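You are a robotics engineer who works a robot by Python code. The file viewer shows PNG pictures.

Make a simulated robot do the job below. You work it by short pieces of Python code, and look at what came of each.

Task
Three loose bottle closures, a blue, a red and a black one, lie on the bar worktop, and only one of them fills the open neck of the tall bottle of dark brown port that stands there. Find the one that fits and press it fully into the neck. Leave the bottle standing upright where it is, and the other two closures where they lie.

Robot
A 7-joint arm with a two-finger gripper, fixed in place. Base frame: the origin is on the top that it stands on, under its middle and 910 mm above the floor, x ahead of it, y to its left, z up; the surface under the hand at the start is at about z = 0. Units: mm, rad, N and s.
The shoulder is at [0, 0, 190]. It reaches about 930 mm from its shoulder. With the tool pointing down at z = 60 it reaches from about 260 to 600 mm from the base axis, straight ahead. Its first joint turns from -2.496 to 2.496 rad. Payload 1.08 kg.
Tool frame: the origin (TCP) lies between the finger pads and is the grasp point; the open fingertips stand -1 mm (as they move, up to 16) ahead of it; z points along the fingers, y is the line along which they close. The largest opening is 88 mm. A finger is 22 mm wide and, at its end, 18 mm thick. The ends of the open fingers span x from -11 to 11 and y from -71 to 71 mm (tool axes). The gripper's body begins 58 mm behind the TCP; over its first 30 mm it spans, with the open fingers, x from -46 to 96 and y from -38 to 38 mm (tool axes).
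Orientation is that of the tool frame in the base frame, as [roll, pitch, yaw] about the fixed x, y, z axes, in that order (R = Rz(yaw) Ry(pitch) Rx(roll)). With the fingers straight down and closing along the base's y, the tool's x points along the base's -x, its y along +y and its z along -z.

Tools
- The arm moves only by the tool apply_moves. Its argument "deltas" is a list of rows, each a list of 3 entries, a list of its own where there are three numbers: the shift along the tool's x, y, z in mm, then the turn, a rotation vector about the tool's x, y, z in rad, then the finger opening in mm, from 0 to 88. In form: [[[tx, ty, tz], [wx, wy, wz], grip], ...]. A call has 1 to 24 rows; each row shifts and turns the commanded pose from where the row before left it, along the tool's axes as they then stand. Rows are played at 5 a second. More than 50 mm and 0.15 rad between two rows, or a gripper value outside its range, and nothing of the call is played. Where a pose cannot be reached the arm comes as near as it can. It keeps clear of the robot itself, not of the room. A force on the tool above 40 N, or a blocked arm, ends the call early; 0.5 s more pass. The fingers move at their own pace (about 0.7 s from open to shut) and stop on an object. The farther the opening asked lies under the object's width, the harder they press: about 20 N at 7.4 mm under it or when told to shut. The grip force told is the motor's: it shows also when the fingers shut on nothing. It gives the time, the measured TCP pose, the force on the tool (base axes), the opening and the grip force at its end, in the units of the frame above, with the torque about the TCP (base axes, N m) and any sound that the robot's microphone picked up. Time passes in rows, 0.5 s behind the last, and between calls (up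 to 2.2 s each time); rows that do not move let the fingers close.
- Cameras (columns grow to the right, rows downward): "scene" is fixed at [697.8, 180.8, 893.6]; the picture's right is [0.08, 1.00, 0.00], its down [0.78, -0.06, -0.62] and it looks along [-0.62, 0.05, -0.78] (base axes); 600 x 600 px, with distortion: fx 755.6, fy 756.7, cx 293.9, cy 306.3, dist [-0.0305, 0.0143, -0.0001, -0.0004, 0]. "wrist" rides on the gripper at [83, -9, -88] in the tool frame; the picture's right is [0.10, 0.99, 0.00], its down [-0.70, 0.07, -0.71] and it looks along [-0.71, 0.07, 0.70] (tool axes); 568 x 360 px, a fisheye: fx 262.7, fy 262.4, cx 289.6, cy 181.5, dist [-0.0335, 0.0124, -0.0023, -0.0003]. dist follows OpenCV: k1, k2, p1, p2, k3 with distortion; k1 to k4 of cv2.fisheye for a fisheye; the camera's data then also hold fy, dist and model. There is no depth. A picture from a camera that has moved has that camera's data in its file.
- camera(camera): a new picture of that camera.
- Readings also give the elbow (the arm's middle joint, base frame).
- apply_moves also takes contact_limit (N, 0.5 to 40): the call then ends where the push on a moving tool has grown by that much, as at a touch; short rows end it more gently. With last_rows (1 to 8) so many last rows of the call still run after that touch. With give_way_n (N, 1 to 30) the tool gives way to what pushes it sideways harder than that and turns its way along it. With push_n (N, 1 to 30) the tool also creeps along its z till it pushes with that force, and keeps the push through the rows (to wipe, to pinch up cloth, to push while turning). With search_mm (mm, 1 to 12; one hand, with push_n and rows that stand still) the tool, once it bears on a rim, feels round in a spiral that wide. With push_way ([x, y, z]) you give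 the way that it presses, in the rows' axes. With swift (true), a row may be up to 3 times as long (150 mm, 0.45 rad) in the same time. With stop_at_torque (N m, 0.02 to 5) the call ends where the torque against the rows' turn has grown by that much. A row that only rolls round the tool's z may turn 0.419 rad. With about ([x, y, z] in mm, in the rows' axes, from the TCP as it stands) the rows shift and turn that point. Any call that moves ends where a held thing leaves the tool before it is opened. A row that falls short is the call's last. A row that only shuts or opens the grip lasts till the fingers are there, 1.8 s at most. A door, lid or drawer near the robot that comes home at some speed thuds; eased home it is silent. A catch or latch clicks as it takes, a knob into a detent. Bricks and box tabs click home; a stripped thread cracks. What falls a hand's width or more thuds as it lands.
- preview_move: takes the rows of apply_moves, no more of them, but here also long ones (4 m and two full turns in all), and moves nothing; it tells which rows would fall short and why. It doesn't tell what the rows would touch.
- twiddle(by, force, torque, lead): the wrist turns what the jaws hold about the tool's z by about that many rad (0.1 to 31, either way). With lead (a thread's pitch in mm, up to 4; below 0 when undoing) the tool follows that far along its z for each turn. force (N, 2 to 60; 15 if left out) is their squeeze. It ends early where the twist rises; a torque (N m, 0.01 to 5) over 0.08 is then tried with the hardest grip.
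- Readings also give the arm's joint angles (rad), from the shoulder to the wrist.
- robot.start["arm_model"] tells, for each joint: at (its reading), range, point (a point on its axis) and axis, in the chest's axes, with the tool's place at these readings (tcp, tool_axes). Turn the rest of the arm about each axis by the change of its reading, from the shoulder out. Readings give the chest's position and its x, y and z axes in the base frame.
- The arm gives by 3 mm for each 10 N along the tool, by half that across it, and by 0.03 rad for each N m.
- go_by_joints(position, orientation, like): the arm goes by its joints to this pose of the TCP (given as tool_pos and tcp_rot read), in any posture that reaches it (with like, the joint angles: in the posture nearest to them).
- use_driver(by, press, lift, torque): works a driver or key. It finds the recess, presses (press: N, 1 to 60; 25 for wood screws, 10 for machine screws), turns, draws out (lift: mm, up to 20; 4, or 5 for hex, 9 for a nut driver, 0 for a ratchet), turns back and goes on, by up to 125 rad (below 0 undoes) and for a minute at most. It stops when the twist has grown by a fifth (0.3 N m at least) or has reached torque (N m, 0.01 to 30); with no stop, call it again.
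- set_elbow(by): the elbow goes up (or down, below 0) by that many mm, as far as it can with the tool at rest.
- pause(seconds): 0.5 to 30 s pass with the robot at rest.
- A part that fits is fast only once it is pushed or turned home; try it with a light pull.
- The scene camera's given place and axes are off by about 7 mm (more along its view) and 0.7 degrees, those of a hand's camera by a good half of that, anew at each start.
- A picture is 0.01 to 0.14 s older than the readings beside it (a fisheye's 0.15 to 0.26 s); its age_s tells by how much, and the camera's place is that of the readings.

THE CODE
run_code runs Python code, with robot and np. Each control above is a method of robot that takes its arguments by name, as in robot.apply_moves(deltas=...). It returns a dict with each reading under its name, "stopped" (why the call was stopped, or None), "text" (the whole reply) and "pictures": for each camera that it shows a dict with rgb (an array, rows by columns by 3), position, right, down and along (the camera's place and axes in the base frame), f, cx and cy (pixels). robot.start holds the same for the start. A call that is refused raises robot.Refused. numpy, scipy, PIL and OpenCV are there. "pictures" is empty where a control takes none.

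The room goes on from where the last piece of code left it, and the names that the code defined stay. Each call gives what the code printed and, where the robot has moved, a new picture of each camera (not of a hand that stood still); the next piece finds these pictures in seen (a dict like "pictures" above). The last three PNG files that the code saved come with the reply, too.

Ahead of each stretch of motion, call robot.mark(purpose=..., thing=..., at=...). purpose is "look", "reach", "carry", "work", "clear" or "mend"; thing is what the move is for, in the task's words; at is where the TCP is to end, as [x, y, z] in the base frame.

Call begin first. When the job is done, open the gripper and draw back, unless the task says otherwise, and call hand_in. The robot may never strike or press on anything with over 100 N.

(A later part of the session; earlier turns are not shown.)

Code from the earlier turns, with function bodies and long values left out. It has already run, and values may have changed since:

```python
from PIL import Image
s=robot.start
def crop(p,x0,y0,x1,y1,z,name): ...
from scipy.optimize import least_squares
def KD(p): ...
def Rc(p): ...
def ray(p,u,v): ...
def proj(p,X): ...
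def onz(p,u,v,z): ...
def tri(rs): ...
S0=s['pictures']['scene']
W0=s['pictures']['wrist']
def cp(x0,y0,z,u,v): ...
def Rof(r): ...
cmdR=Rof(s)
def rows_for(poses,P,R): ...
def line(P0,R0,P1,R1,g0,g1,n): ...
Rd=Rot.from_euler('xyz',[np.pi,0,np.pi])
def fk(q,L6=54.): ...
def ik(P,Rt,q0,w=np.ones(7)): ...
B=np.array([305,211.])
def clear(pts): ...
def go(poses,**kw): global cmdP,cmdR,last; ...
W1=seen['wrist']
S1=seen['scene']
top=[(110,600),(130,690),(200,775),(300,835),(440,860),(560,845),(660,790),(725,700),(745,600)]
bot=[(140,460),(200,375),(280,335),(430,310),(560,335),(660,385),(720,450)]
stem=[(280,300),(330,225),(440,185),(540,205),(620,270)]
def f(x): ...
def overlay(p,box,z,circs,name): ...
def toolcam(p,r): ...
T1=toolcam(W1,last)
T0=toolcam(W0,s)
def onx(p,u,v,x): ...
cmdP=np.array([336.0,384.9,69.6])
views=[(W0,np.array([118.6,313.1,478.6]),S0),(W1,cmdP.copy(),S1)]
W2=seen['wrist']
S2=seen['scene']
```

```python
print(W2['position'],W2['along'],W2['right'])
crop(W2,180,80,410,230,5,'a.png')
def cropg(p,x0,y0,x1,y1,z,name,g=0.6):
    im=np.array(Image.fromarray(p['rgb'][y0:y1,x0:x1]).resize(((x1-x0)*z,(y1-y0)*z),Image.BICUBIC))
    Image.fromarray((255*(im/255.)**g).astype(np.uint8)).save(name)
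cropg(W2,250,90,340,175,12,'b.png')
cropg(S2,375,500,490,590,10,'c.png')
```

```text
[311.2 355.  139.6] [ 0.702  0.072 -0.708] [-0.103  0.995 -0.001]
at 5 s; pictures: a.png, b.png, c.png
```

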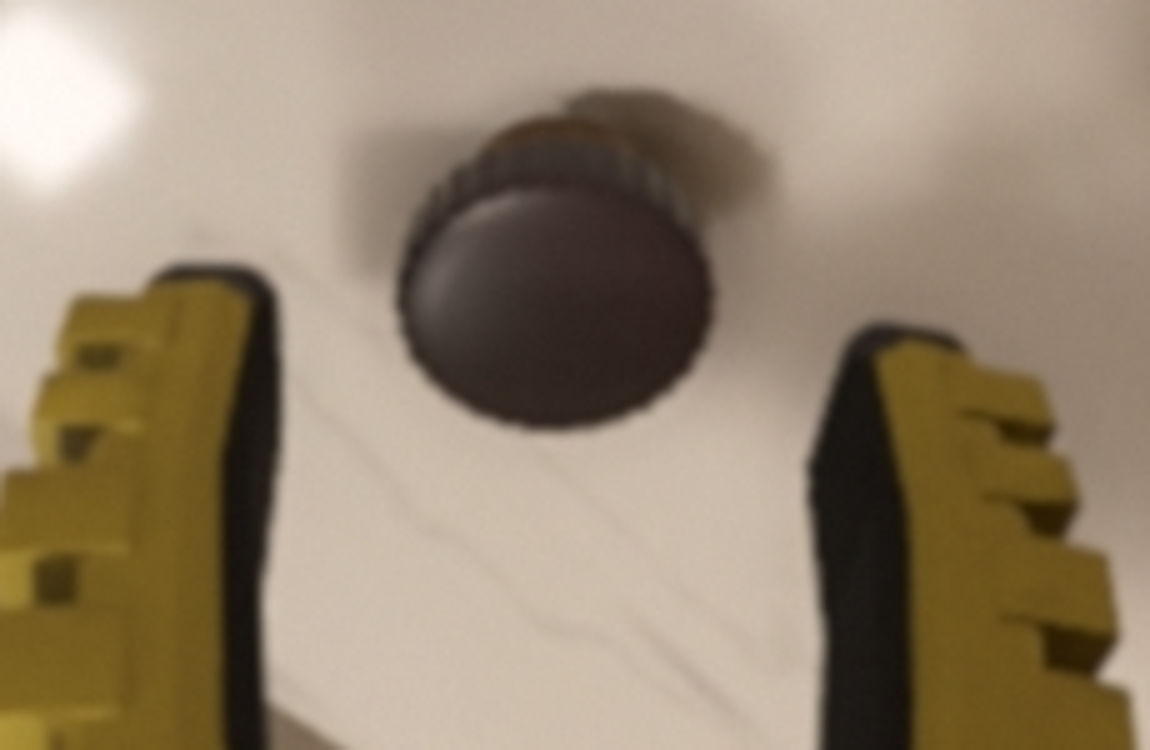

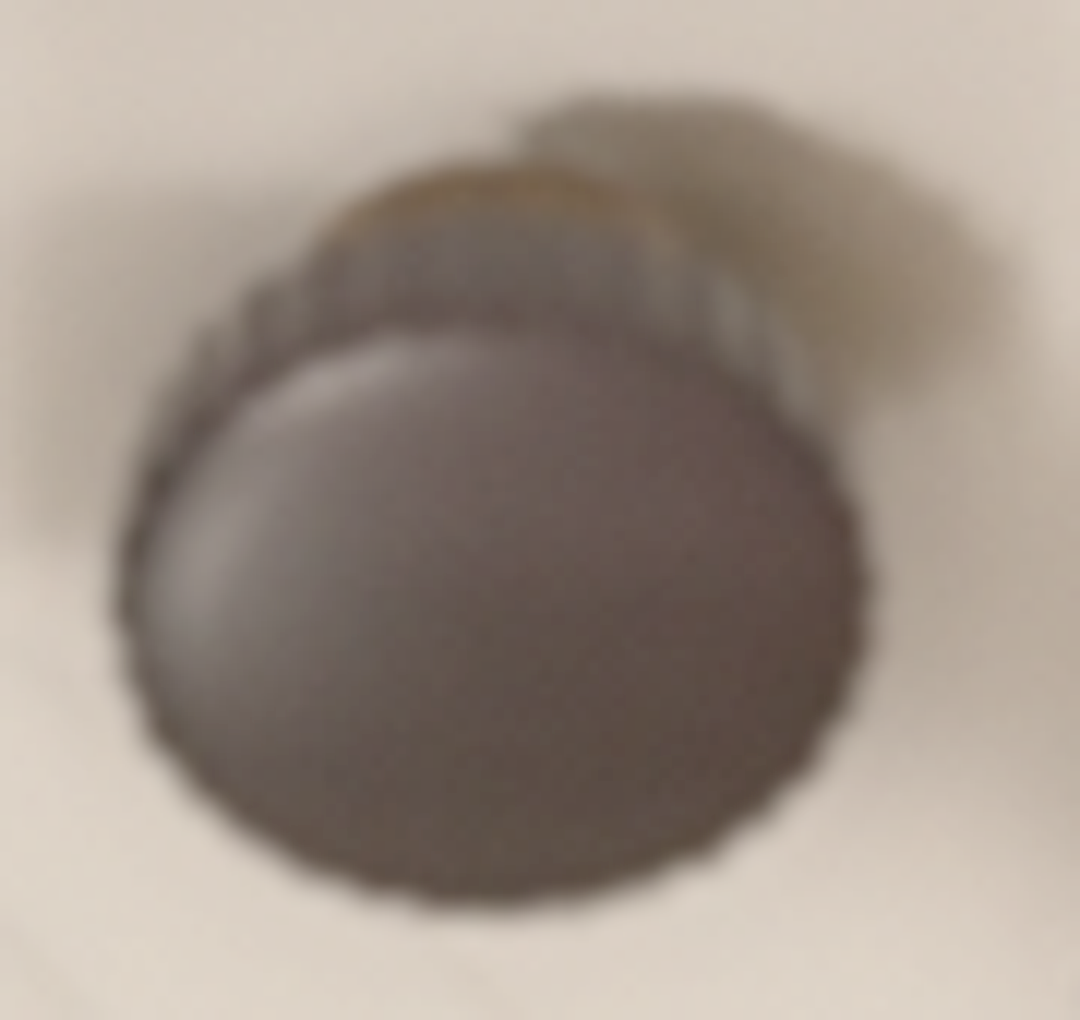

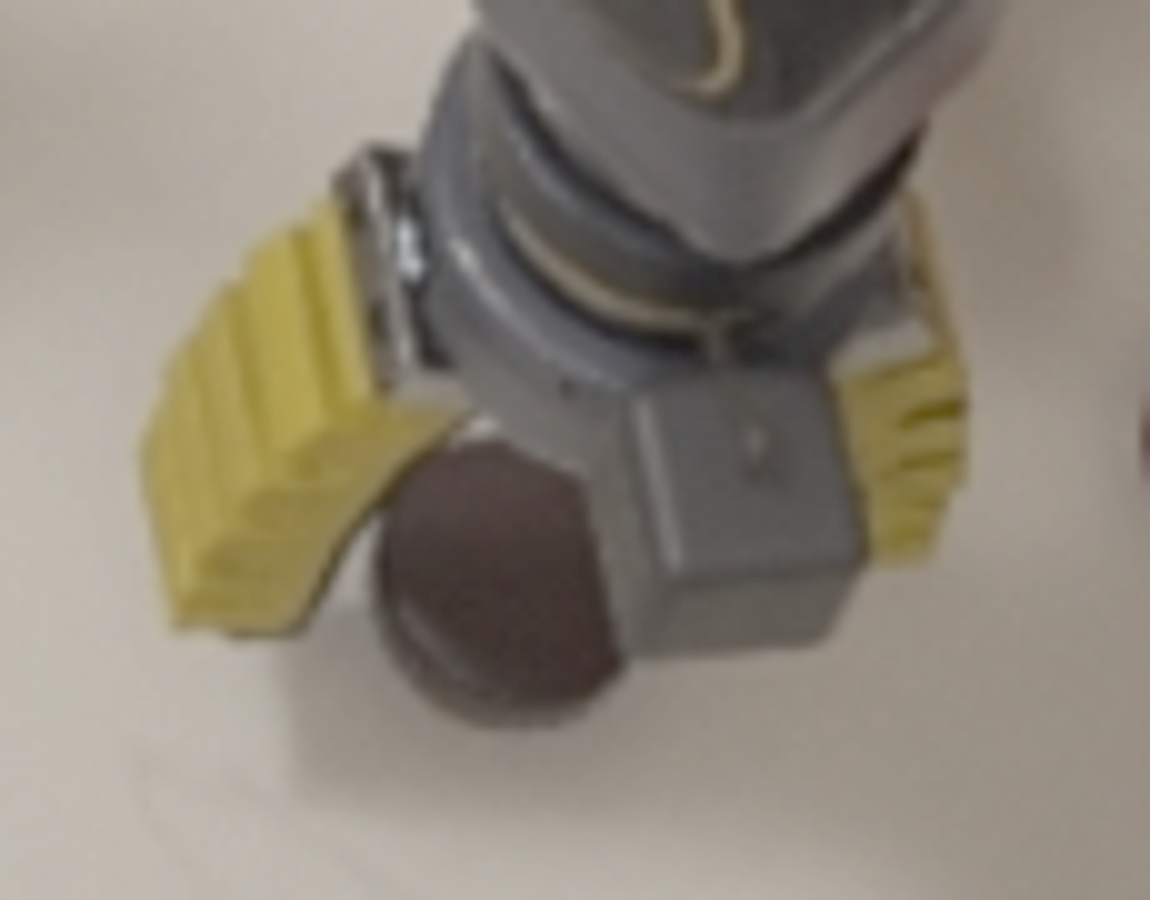

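```python
top2=[(113,590),(140,720),(215,820),(330,885),(490,915),(620,895),(730,845),(820,750),(875,600),(850,490)]
topn2=[(200,415),(300,345),(480,305),(650,335),(780,420)]
bot2=[(160,400),(205,325),(260,275),(350,235),(490,210),(620,228),(720,280),(800,350)]
stem2=[(330,225),(400,180),(500,160),(590,175),(660,220)]
def circ(p,pts,c,z,rad): return [np.linalg.norm(onz(p,*uv,z)[:2]-c)-rad for uv in pts]
A1=lambda L:[cp(225,140,14,*a) for a in L]; A2=lambda L:[cp(250,90,12,*a) for a in L]
def f2(x): return circ(W2,A2(top2+topn2),x[:2],x[2],x[4])+circ(W2,A2(bot2),x[:2],x[3],x[4])+circ(W2,A2(stem2),x[:2],1,10.6)
rr=least_squares(f2,[390,360,30,20,16]);print(rr.x,np.std(rr.fun))
def f3(x): return circ(W2,A2(top2+topn2),x[:2],x[2],x[4])+circ(W2,A2(bot2),x[:2],x[3],x[4])+circ(W2,A2(stem2),x[:2],x[6],x[5])+circ(W1,A1(top),x[:2]+[0,x[7]],x[2],x[4])+circ(W1,A1(bot),x[:2]+[0,x[7]],x[3],x[4])+circ(W1,A1(stem),x[:2]+[0,x[7]],x[6],x[5])
rr=least_squares(f3,[390,360,30,20,16,11,1,0]);print(rr.x,np.std(rr.fun))
T=dict(T1);T['position']=np.array([83,-9,-88.])
for n,uv,xx in [('Lin',(255,285),11),('Ltip',(215,265),9),('Lknee',(222,440),11),('Lfar',(280,430),-11),('Rin',(878,345),11),('Rtip',(900,323),9),('Rknee',(908,500),11),('Rfar',(808,470),-11)]:
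    print(n,onx(T,*cp(180,80,5,*uv),xx))
c=robot.camera(camera='wrist');print(c['text'],c['pictures']['wrist']['position'])
```

```text
[393.886 364.053  26.297  17.982  16.875] 0.16785647801680184
[394.443 364.11   25.372  17.402  16.952  10.702   0.071   1.123] 0.2465520413315559
Lin [ 11.    -29.287  10.697]
Ltip [  9.    -34.425  16.42 ]
Lknee [ 11.    -28.326 -10.819]
Lfar [-11.    -28.274  14.946]
Rin [11.    29.978  9.407]
Rtip [ 9.    34.295 16.291]
Rknee [ 11.     28.567 -11.87 ]
Rfar [-11.     28.999  14.903]
taken [311.2 355.  139.6]
at 5 s; pictures: none, as the robot has not moved
```

```python
Wc=c['pictures']['wrist']; print(np.abs(Wc['rgb'].astype(int)-W2['rgb']).mean())
cropg(Wc,160,90,420,330,4,'a.png')
```

```text
7.351553534167971
at 5 s; pictures: a.png
```

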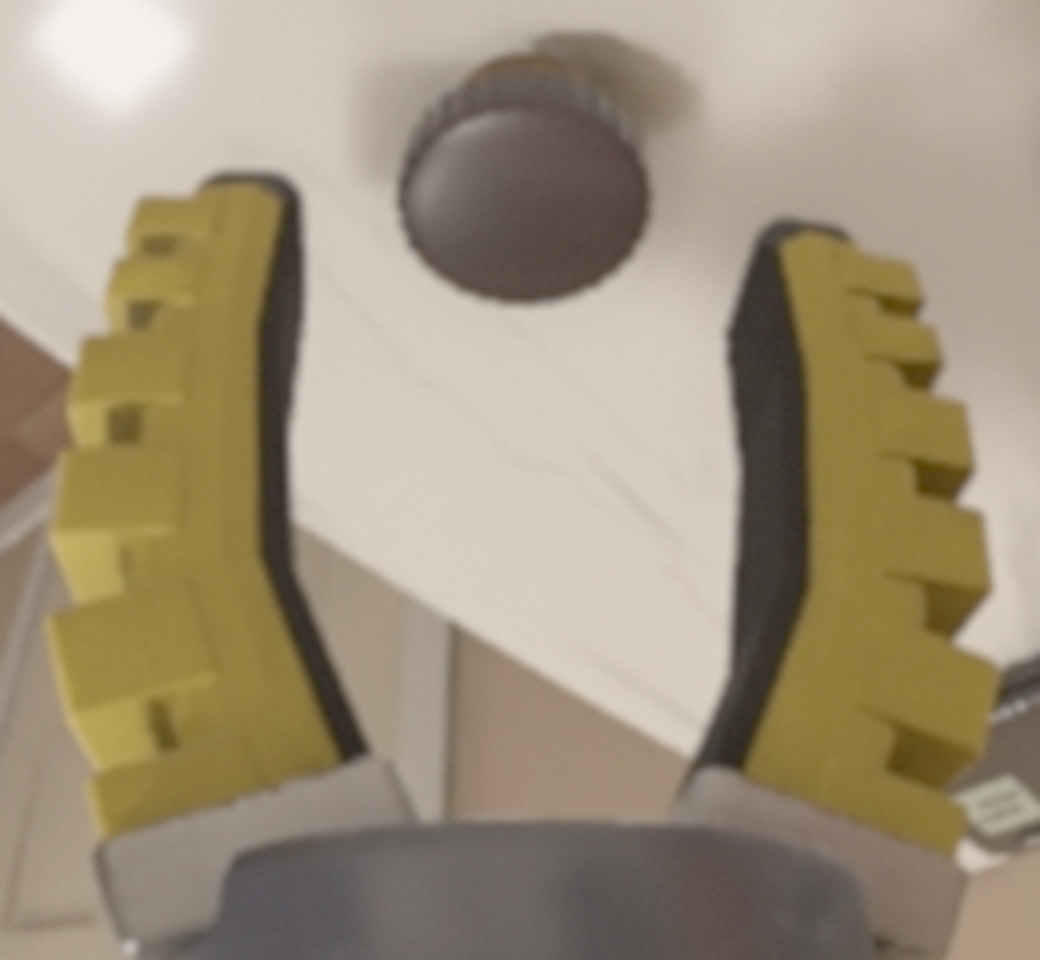

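```python
G=np.array([393.3,364.8,32.3])
robot.mark(purpose='reach',thing='black closure',at=G.tolist())
r=go(line(cmdP,cmdR,G,Rd,46,46,3)+[(G,Rd,34),(G,Rd,12),(G,Rd,12)])
```

```text
time: 6.7
tool_pos: [393.6, 363.9, 33.5]
tcp_rot: [-3.139, 0.002, -3.14]
contact_force: [-0.8, -0.6, 2.4]
mean force: [-0.39, -0.25, 2.56]
moment: [0.0, 0.01, 0.02]
grip_width: 21.7
grasp_force: 21.9
joint angles: [-1.216, 0.469, 0.337, 0.152, -0.115, 0.365, 0.6]
elbow: [268.8, 275.4, 353.2]
joints allow a turn about the tool's z of: [0.698, -3.84]
chest position: [-0.5, -0.8, 274.3]
chest axes: [[1.0, 0.0, 0.0], [0.0, 1.0, 0.0], [0.0, 0.0, 1.0]]
clear (np.float64(83.56363698540115), array([288.88 , 292.901, 339.299]))
at 7 s; pictures: scene, wrist
```

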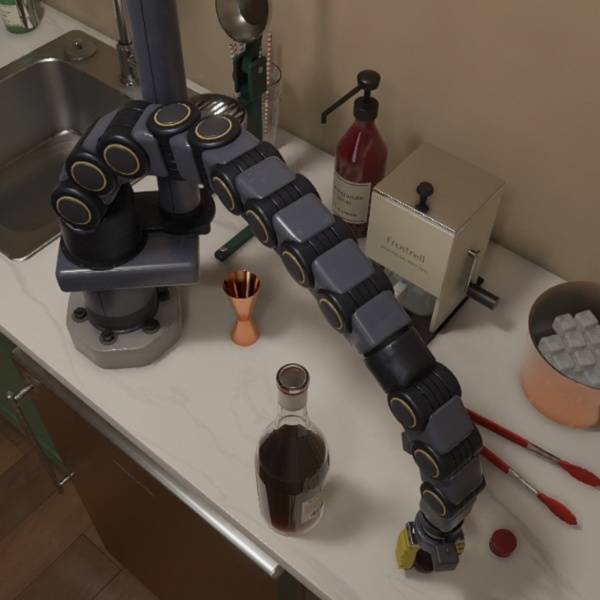

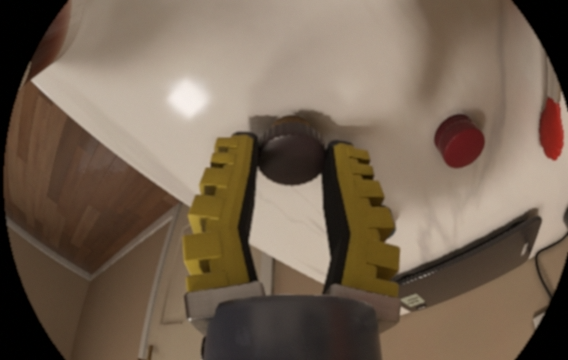

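```python
W3=seen['wrist'];S3=seen['scene'];views.append((W3,cmdP.copy(),S3))
print(W3['position'],W3['along'],W3['right'])
cropg(W3,225,100,360,210,8,'a.png')
cropg(S3,375,500,490,590,10,'b.png')
cropg(W0,195,150,235,190,20,'c.png')
```

```text
[311.  354.6 122.5] [ 0.707  0.073 -0.703] [-0.105  0.995 -0.002]
at 7 s; pictures: a.png, b.png, c.png
```

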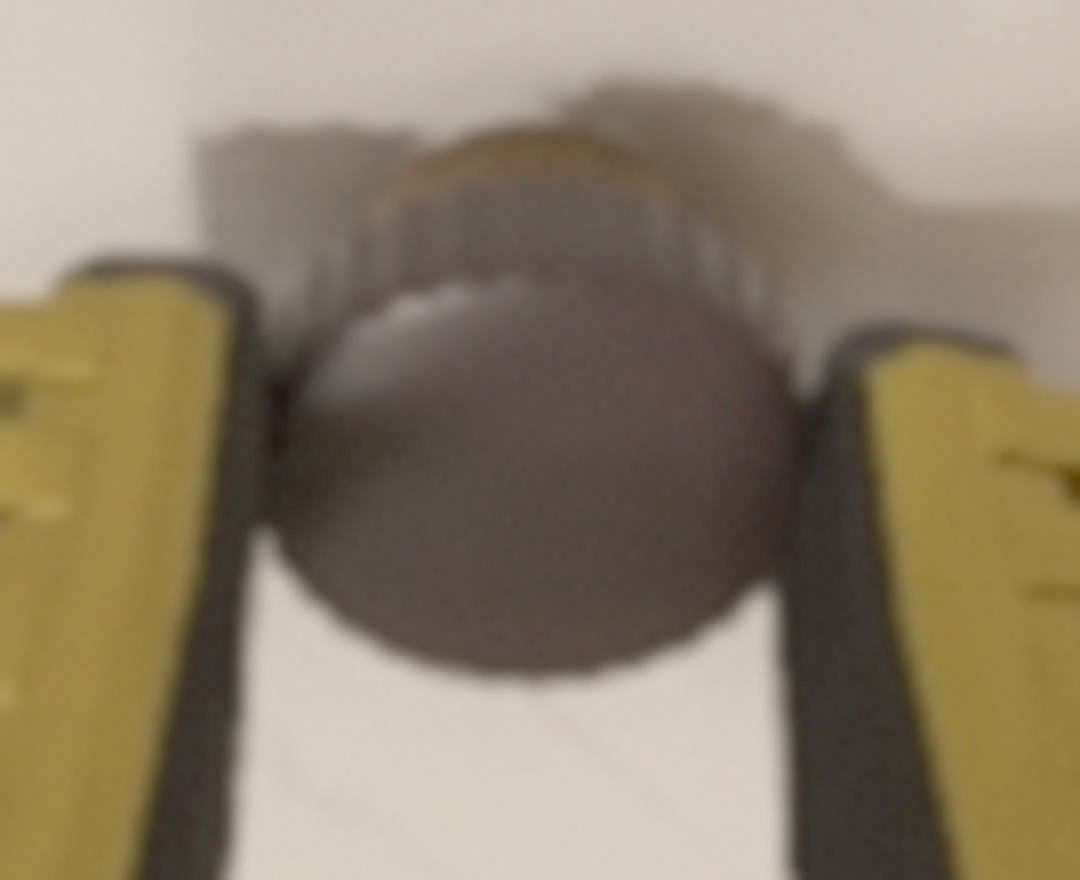

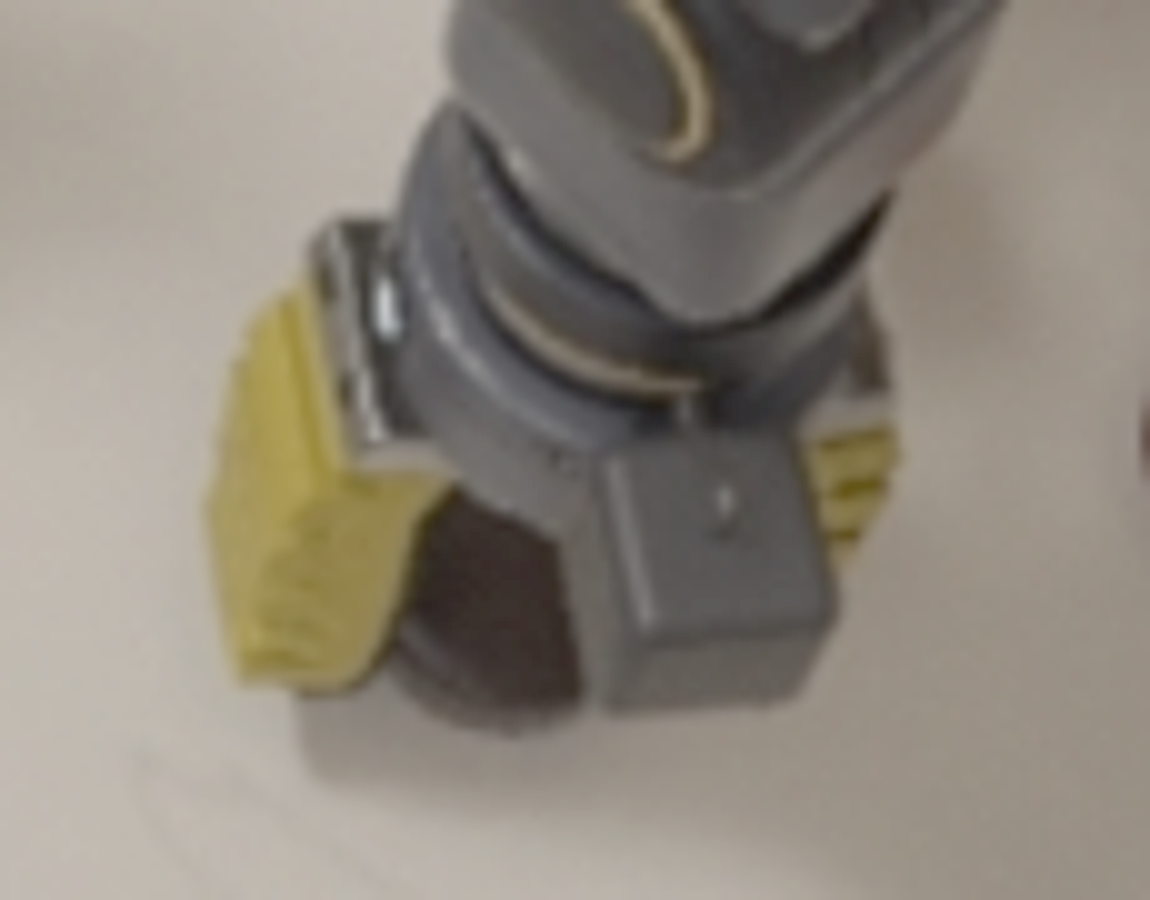

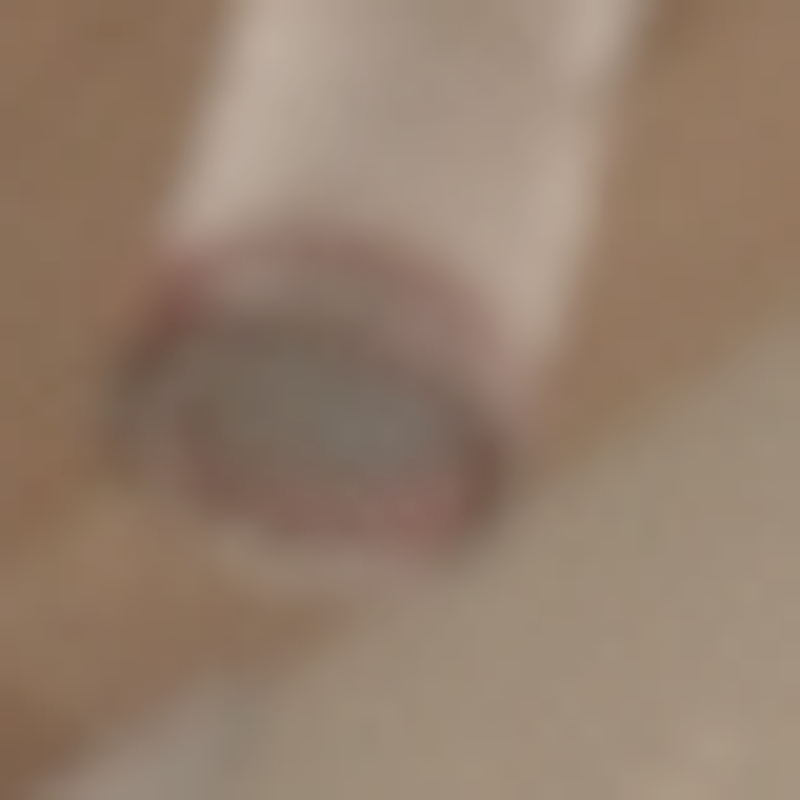

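```python
def bez(C,n):
    C=np.array(C,float);t=np.linspace(0,1,400)[:,None]
    P=(1-t)**3*C[0]+3*(1-t)**2*t*C[1]+3*(1-t)*t*t*C[2]+t**3*C[3]
    L=np.r_[0,np.cumsum(np.linalg.norm(np.diff(P,axis=0),axis=1))]
    u=np.arange(1,n+1)/n;u=0.3*u+0.7*(3*u*u-2*u**3)
    return np.array([np.interp(u*L[-1],L,P[:,k]) for k in range(3)]).T
H=np.array([305,213,341.])
path=bez([cmdP,[393,365,270],[365,320,385],H],16)
q=np.array(last['joint angles']);ok=True
for p in path:
    q,e=ik(p,Rd,q);cl=clear(fk(q)[0][:-1])[0];d=np.hypot(*(p[:2]-B));print(p,round(e,1),round(cl),round(d))
    ok&=cl>75 and e<1 and (d>90 or p[2]>333)
poses=[(p,Rd,12) for p in path]
pv=robot.preview_move(deltas=rows_for(poses,cmdP,cmdR))['text'];print(pv,ok)
if ok and pv.startswith('every'):
    robot.mark(purpose='carry',thing='black closure',at=H.tolist())
    r=go(poses)
```

```text
[393.264 364.775  43.584] 0.0 88 177
[393.123 364.595  60.953] 0.0 96 177
[392.767 364.08   83.533] 0.0 108 176
[392.057 362.997 110.438] 0.0 124 175
[390.821 361.055 140.764] 0.0 142 173
[388.85  357.893 173.574] 0.0 153 169
[385.883 353.058 207.865] 0.0 151 163
[381.583 345.957 242.507] 0.0 155 155
[375.512 335.805 276.093] 0.0 163 143
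[367.12  321.602 306.631] 0.0 172 127
[355.989 302.536 331.032] 0.0 180 105
[342.76  279.612 345.686] 0.0 182 78
[329.639 256.643 350.201] 0.0 179 52
[318.553 237.082 348.444] 0.0 174 29
[310.252 222.354 344.495] 0.0 169 13
[305. 213. 341.] 0.0 166 2
every row is in reach True
time: 10.4
tool_pos: [304.1, 213.1, 341.1]
tcp_rot: [-3.137, 0.002, -3.14]
contact_force: [0.2, -0.2, 0.3]
moment: [0.01, 0.02, 0.0]
grip_width: 20.8
grasp_force: 22.1
joint angles: [-0.974, 0.066, 0.318, 0.368, -0.628, 0.483, 0.916]
elbow: [194.9, 66.7, 608.8]
joints allow a turn about the tool's z of: [2.618, -4.014]
chest position: [-0.5, -0.8, 274.3]
chest axes: [[1.0, 0.0, 0.0], [0.0, 1.0, 0.0], [0.0, 0.0, 1.0]]
clear (np.float64(51.10347321180717), array([305.037, 213.181, 341.103]))
at 10 s; pictures: scene, wrist
```

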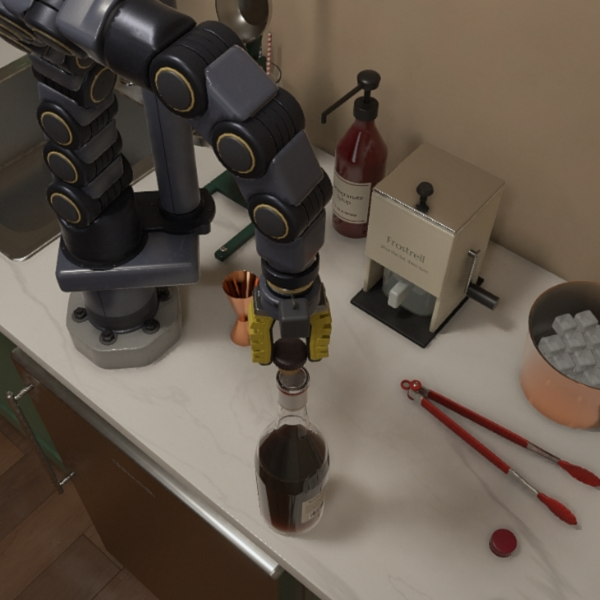

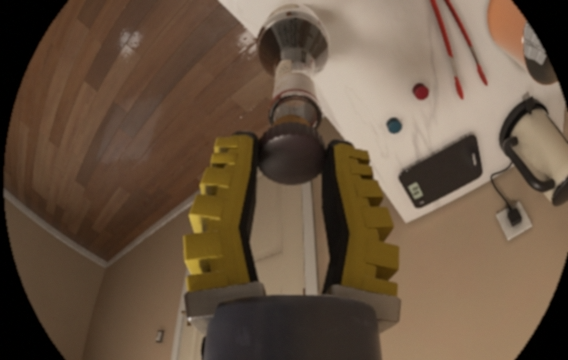

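```python
W4=seen['wrist'];S4=seen['scene'];views.append((W4,cmdP.copy(),S4))
print(W4['position'],W4['along'],W4['right'])
cropg(W4,245,75,345,190,10,'a.png')
cropg(S4,255,330,330,415,13,'b.png')
```

```text
[221.7 203.9 431.1] [ 0.706  0.072 -0.705] [-0.106  0.994 -0.004]
at 10 s; pictures: a.png, b.png
```

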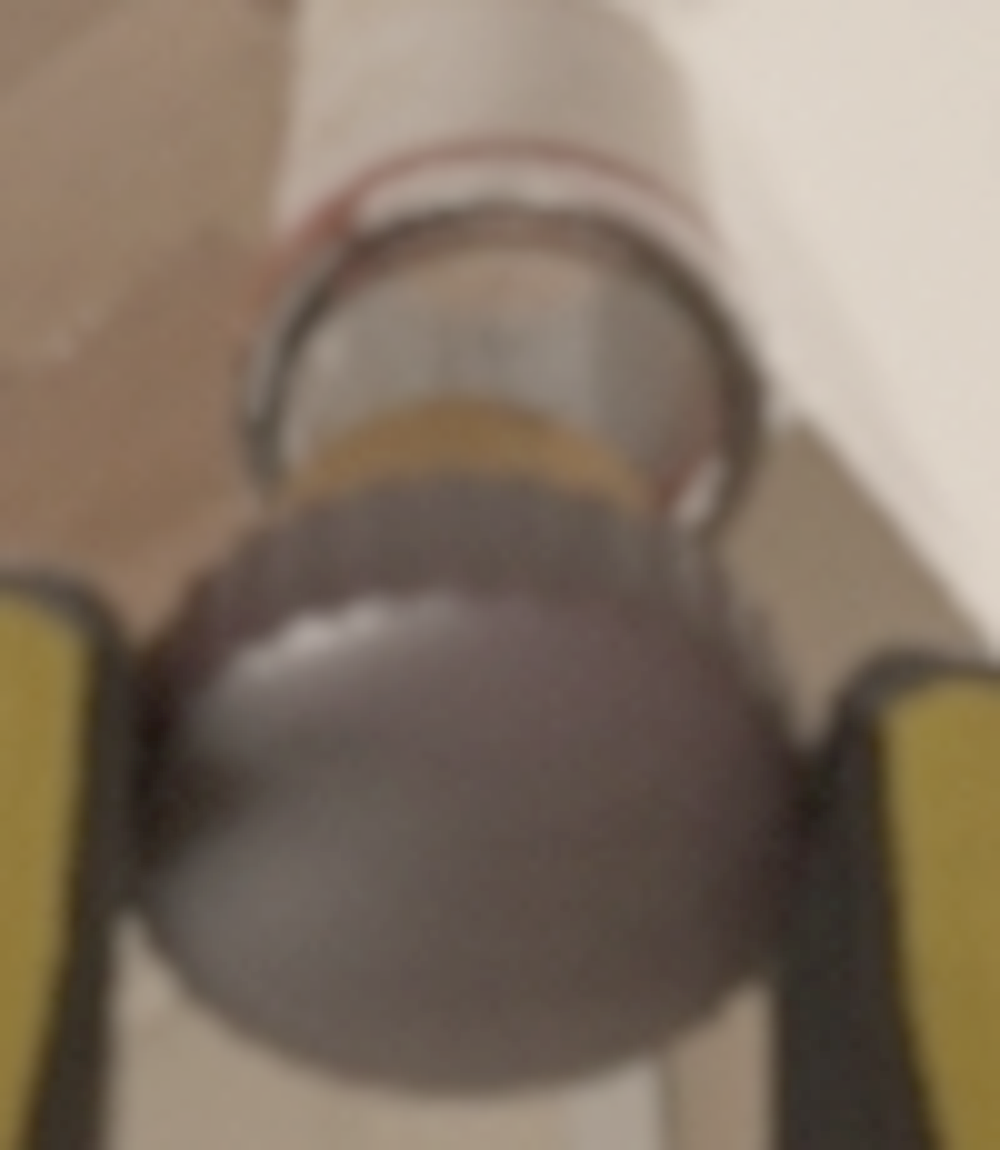

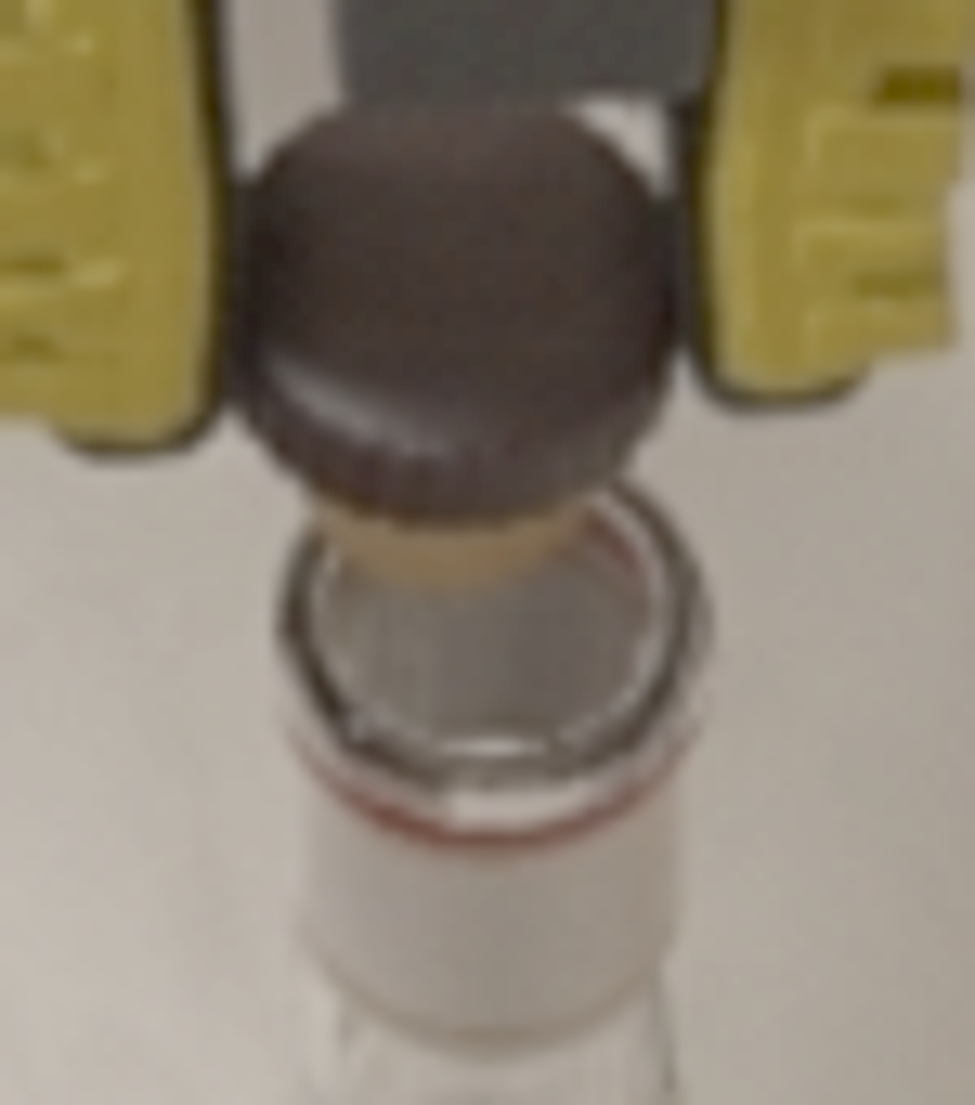

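```python
Aw=lambda L:[cp(245,75,10,*a) for a in L]; As=lambda L:[cp(255,330,13,*a) for a in L]; A0=lambda L:[cp(268,355,16,*a) for a in L]
w_top=Aw([(135,915),(200,1005),(300,1065),(470,1100),(620,1075),(750,995),(450,578),(300,610),(620,605),(740,690)])
w_bot=Aw([(190,595),(270,520),(360,485),(450,470),(560,480),(650,515)])
w_stem=Aw([(300,470),(360,425),(450,395),(540,408),(620,455)])
w_neck=Aw([(243,440),(262,505),(275,330),(345,245),(420,210),(510,198),(600,215),(690,270),(750,350),(768,430),(745,505)])
s_top=As([(245,190),(290,130),(600,125),(660,195),(680,270),(440,465),(330,440),(560,440)])
s_bot=As([(250,435),(320,495),(440,527),(560,505),(640,440)])
s_stem=As([(335,545),(390,580),(450,593),(520,578),(575,535)])
s_neck=A0([(400,127),(290,152),(200,220),(145,310),(133,380),(510,152),(600,220),(655,310),(668,380),(400,575),(280,548),(520,548),(190,485),(610,485)])
def sh(p,d): q=dict(p);q['position']=p['position']+d;return q
def f4(x,rs=10.65):
    c=x[:2];zt=x[2];n=x[3:5];zn=x[5];rn=x[6];Sx=sh(S4,x[7:10]);tl=x[10:12]
    o=[]
    for p,a,b,cc,d in((W4,w_top,w_bot,w_stem,w_neck),(Sx,s_top,s_bot,s_stem,s_neck)):
        o+=circ(p,a,c,zt,16.85)+circ(p,b,c+8.2*tl,zt-8.2,16.85)+circ(p,cc,c+x[12]*tl,zt-x[12],rs)+circ(p,d,n,zn,rn)
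    return o+list(x[7:10]*0.03)+list(tl*2)
rr=least_squares(f4,[305,213,333,305,215,287,16,0,0,0,0,0,25.3]);x=rr.x;print(x,np.std(rr.fun))
print('neck - stem end',x[3:5]-(x[:2]+x[12]*x[10:12]),'neck-top',x[3:5]-x[:2],'gap',x[2]-x[12]-x[5])
cs=[([*x[:2],x[2]],16.85),([*(x[:2]+8.2*x[10:12]),x[2]-8.2],16.85),([*(x[:2]+x[12]*x[10:12]),x[2]-x[12]],10.65),([*x[3:5],x[5]],x[6])]
overlay(W4,(245,75,345,190),10,cs,'a.png');overlay(sh(S4,x[7:10]),(255,330,330,415),13,cs,'b.png')
X4=x.copy()
```

```text
[304.196 212.926 334.269 305.615 215.798 291.357  16.096  11.978   3.172
  21.788  -0.006   0.003  26.203] 0.23677493542130085
neck - stem end [1.579 2.801] neck-top [1.419 2.872] gap 16.709142790198825
at 10 s; pictures: a.png, b.png
```

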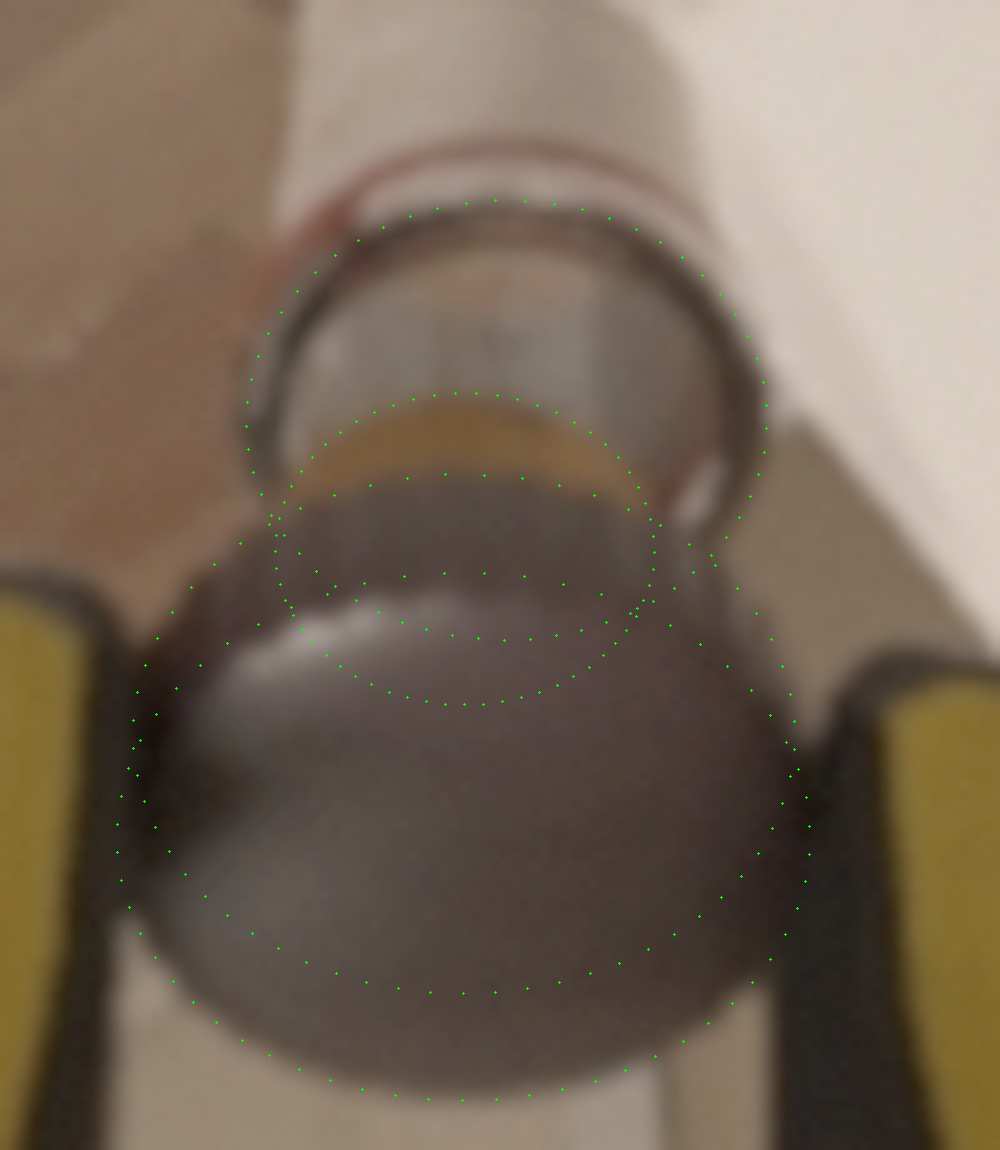

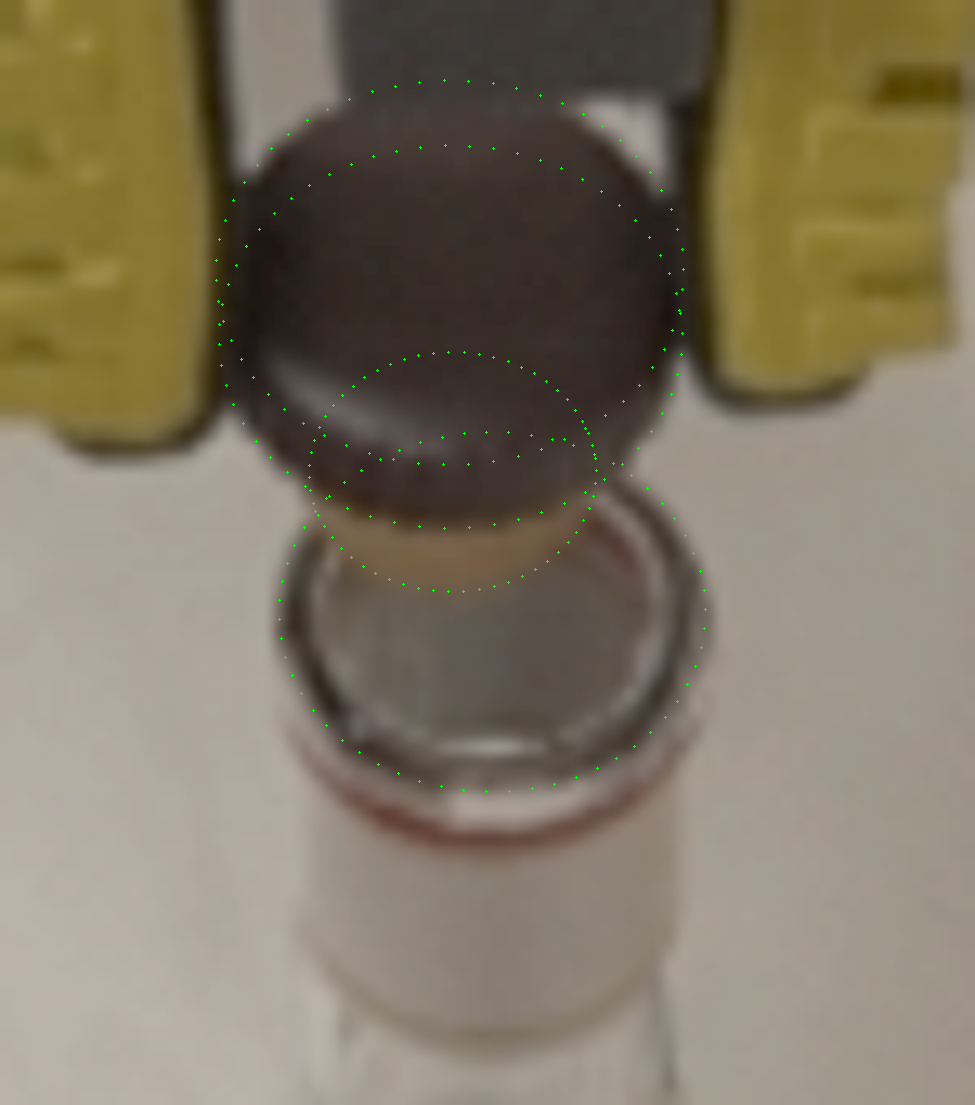

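```python
N=np.array([306.4,215.8,0])
robot.mark(purpose='carry',thing='black closure',at=[306.4,215.8,327])
r=go([(N+[-.5,-1,337],Rd,12),(N+[0,0,331],Rd,12),(N+[0,0,327],Rd,12)],contact_limit=4)
```

```text
time: 11.5
tool_pos: [307.0, 215.4, 326.6]
tcp_rot: [-3.139, 0.002, -3.14]
contact_force: [0.1, -0.3, 0.1]
moment: [0.02, 0.0, -0.02]
grip_width: 20.8
grasp_force: 21.9
joint angles: [-0.96, 0.075, 0.318, 0.377, -0.63, 0.464, 0.922]
elbow: [198.1, 75.7, 605.2]
joints allow a turn about the tool's z of: [2.618, -4.014]
chest position: [-0.5, -0.8, 274.3]
chest axes: [[1.0, 0.0, 0.0], [0.0, 1.0, 0.0], [0.0, 0.0, 1.0]]
clear (np.float64(36.23943488076446), array([307.288, 217.019, 326.239]))
at 12 s; pictures: scene, wrist
```

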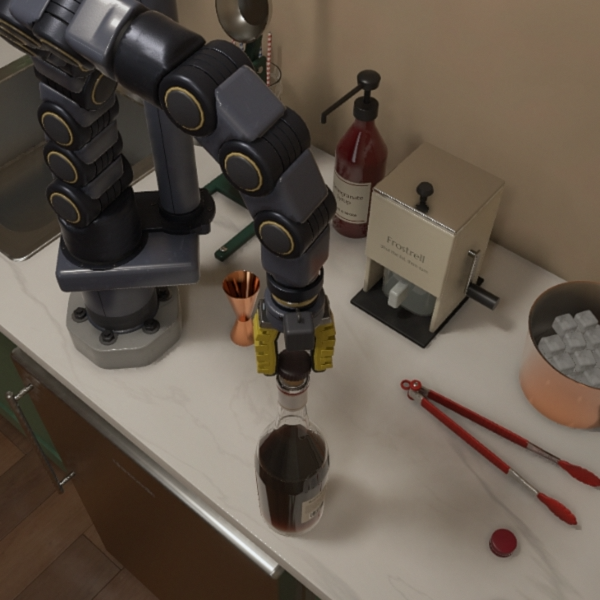

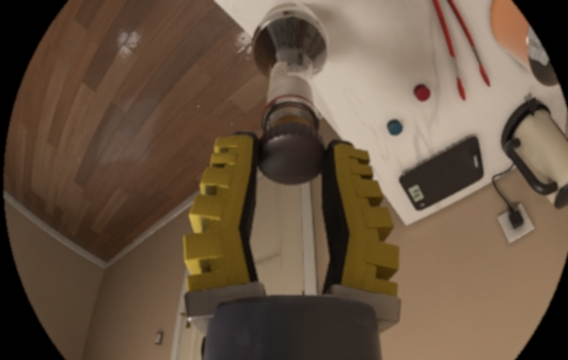

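```python
W5=seen['wrist'];S5=seen['scene']
print(W5['position'],W5['along'],W5['right'])
cropg(W5,245,75,345,190,10,'a.png')
cropg(S5,255,330,330,415,13,'b.png')
```

```text
[224.3 207.7 415.6] [ 0.707  0.074 -0.704] [-0.106  0.994 -0.002]
at 12 s; pictures: a.png, b.png
```

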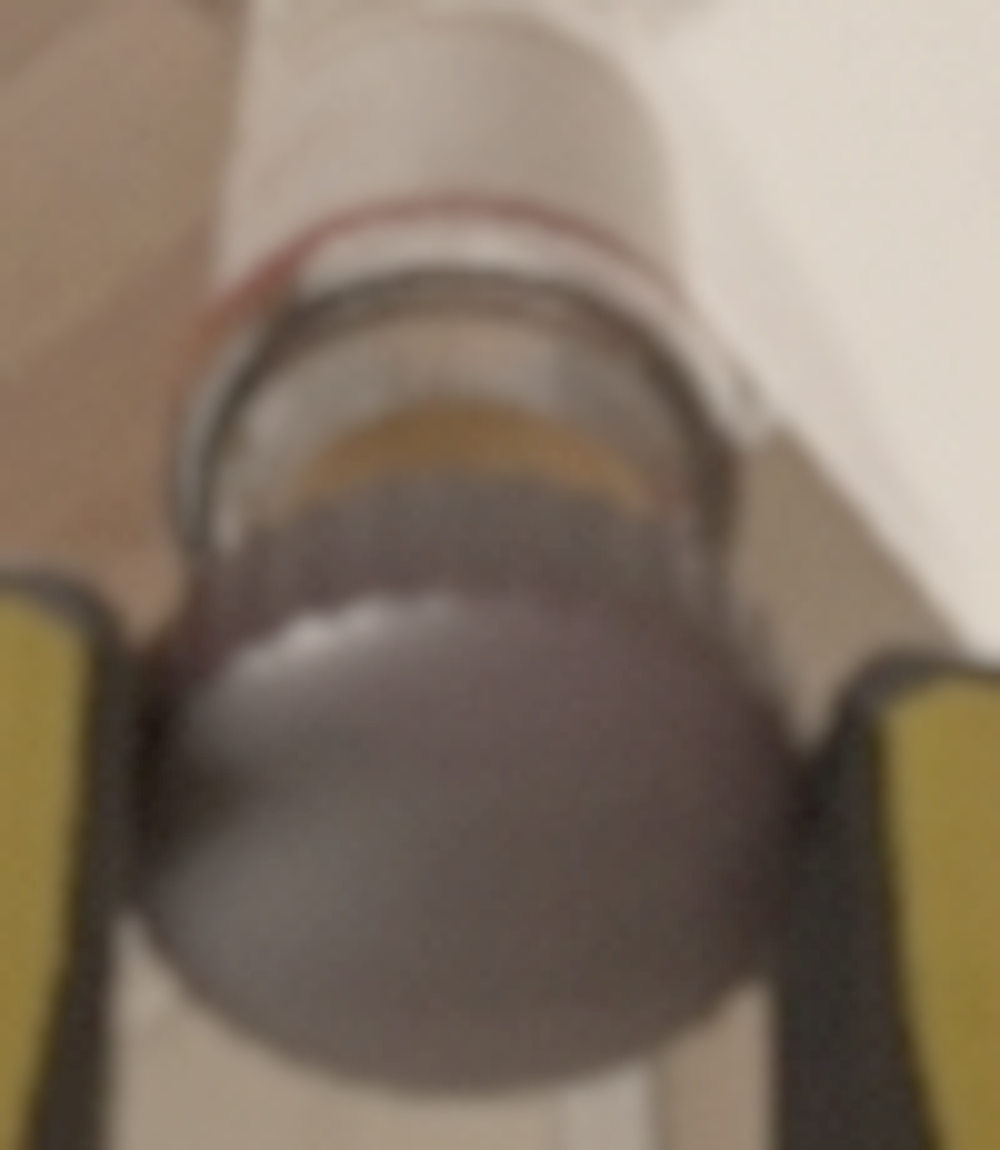

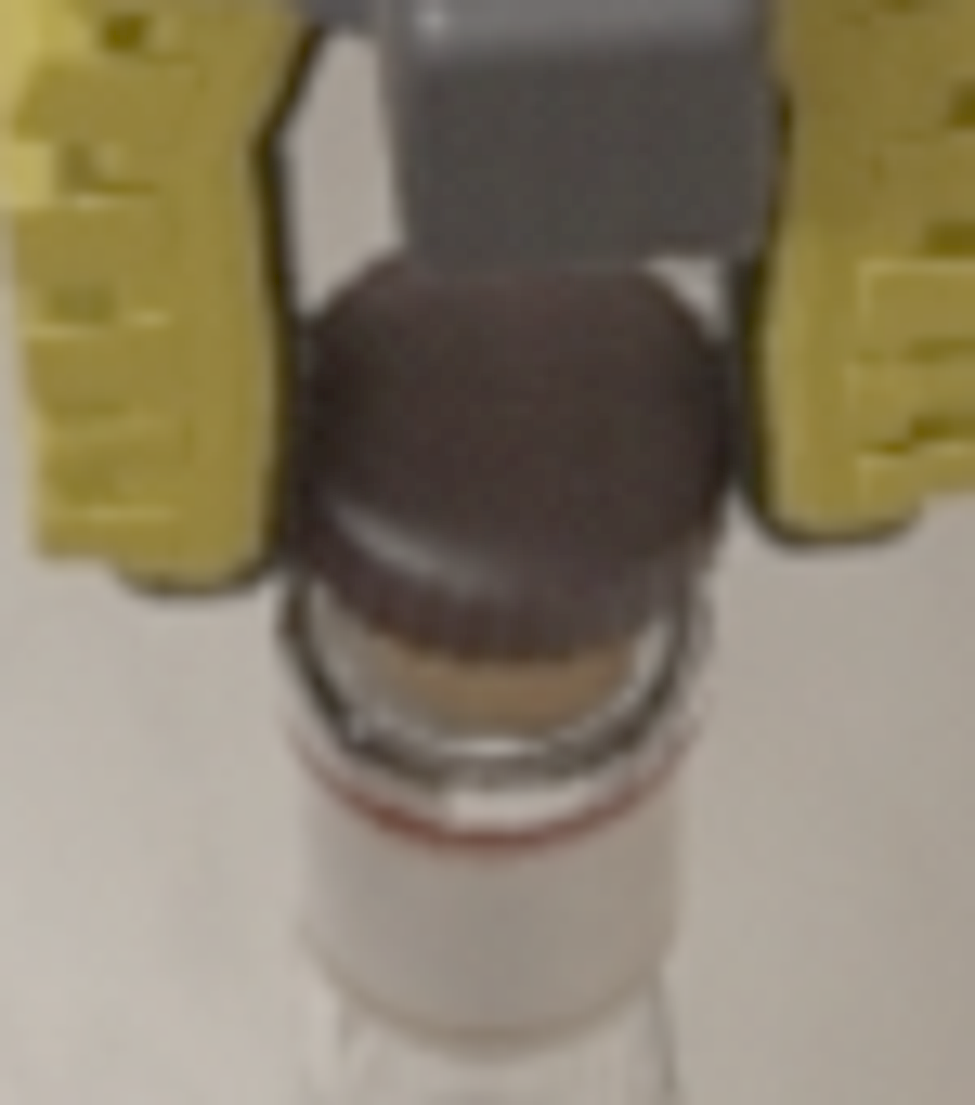

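```python
N=np.array([305.5,215.0,0])
robot.mark(purpose='work',thing='black closure into the neck of the port bottle',at=[305.5,215,307])
r=go([(N+[0,0,z],Rd,12) for z in (326.5,325,323,321,319,317,315)],contact_limit=8)
```

```text
time: 13.4
tool_pos: [304.2, 215.0, 314.2]
tcp_rot: [-3.139, 0.002, -3.14]
contact_force: [-0.3, 0.0, -0.4]
moment: [0.01, -0.02, 0.01]
grip_width: 20.8
grasp_force: 21.7
joint angles: [-0.937, 0.077, 0.316, 0.391, -0.635, 0.449, 0.934]
elbow: [199.0, 74.4, 598.5]
joints allow a turn about the tool's z of: [2.618, -4.014]
chest position: [-0.5, -0.8, 274.3]
chest axes: [[1.0, 0.0, 0.0], [0.0, 1.0, 0.0], [0.0, 0.0, 1.0]]
clear (np.float64(24.58882687660673), array([305.234, 214.341, 314.589]))
at 13 s; pictures: scene, wrist
```

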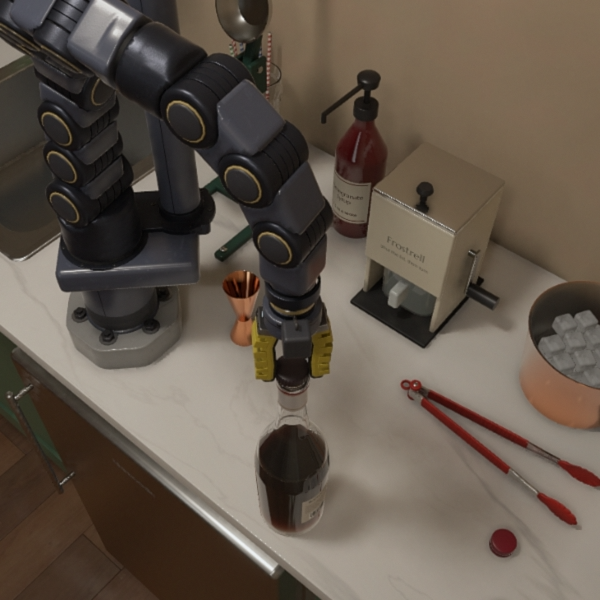

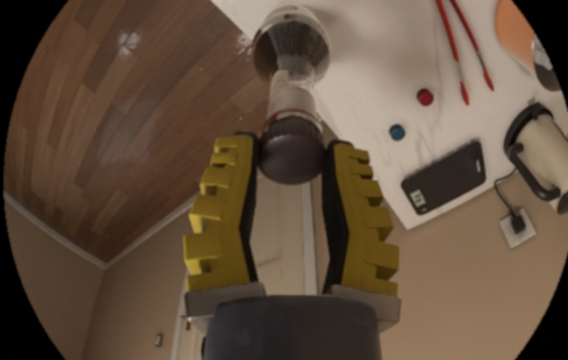

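```python
W6=seen['wrist'];S6=seen['scene']
N=np.array([305.7,215.2,0])
r=go([(N+[0,0,z],Rd,12) for z in (313,311,309,307.5,306,304.5,303,302,301,300)],contact_limit=22)
```

```text
time: 16.1
tool_pos: [305.9, 216.5, 309.6]
tcp_rot: [3.136, 0.009, -3.137]
contact_force: [-1.1, -1.5, 5.1]
moment: [0.01, 0.0, -0.01]
grip_width: 22.2
grasp_force: 21.6
joint angles: [-0.925, 0.079, 0.312, 0.398, -0.634, 0.436, 0.934]
elbow: [200.9, 74.8, 598.9]
joints allow a turn about the tool's z of: [2.618, -4.014]
chest position: [-0.5, -0.8, 274.3]
chest axes: [[1.0, 0.0, 0.0001], [0.0, 1.0, 0.0], [-0.0001, 0.0, 1.0]]
heard: snap
stopped in row 10: the force on the tool changed by as much as was asked; the commanded pose now lies on the row's line, as far along as the tool got
clear (np.float64(18.852102051963186), array([305.99 , 215.988, 308.852]))
at 16 s; pictures: scene, wrist
```

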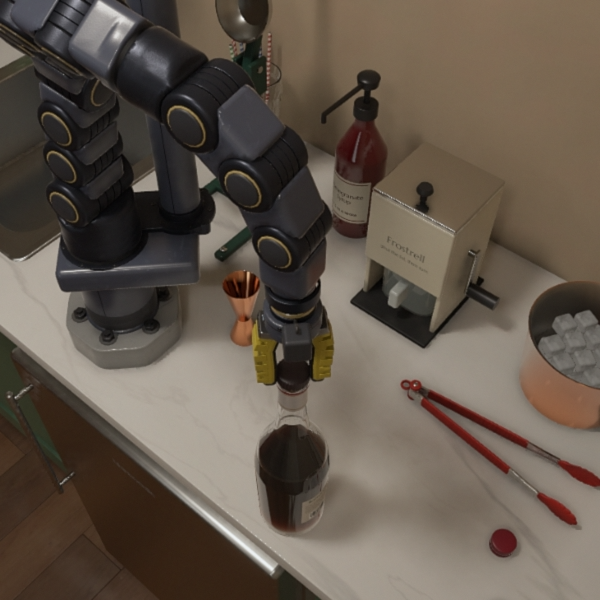

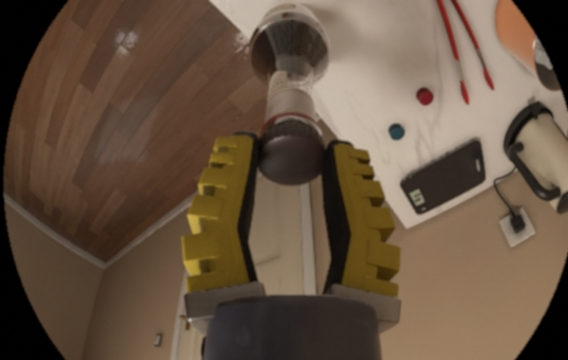

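```python
W7=seen['wrist'];S7=seen['scene']
print(W7['position'],W7['along'],W7['right'])
cropg(W7,245,75,345,190,10,'a.png')
cropg(S7,255,340,330,425,13,'b.png')
```

```text
[222.2 206.5 398.3] [ 0.711  0.078 -0.699] [-0.105  0.995  0.005]
at 16 s; pictures: a.png, b.png
```

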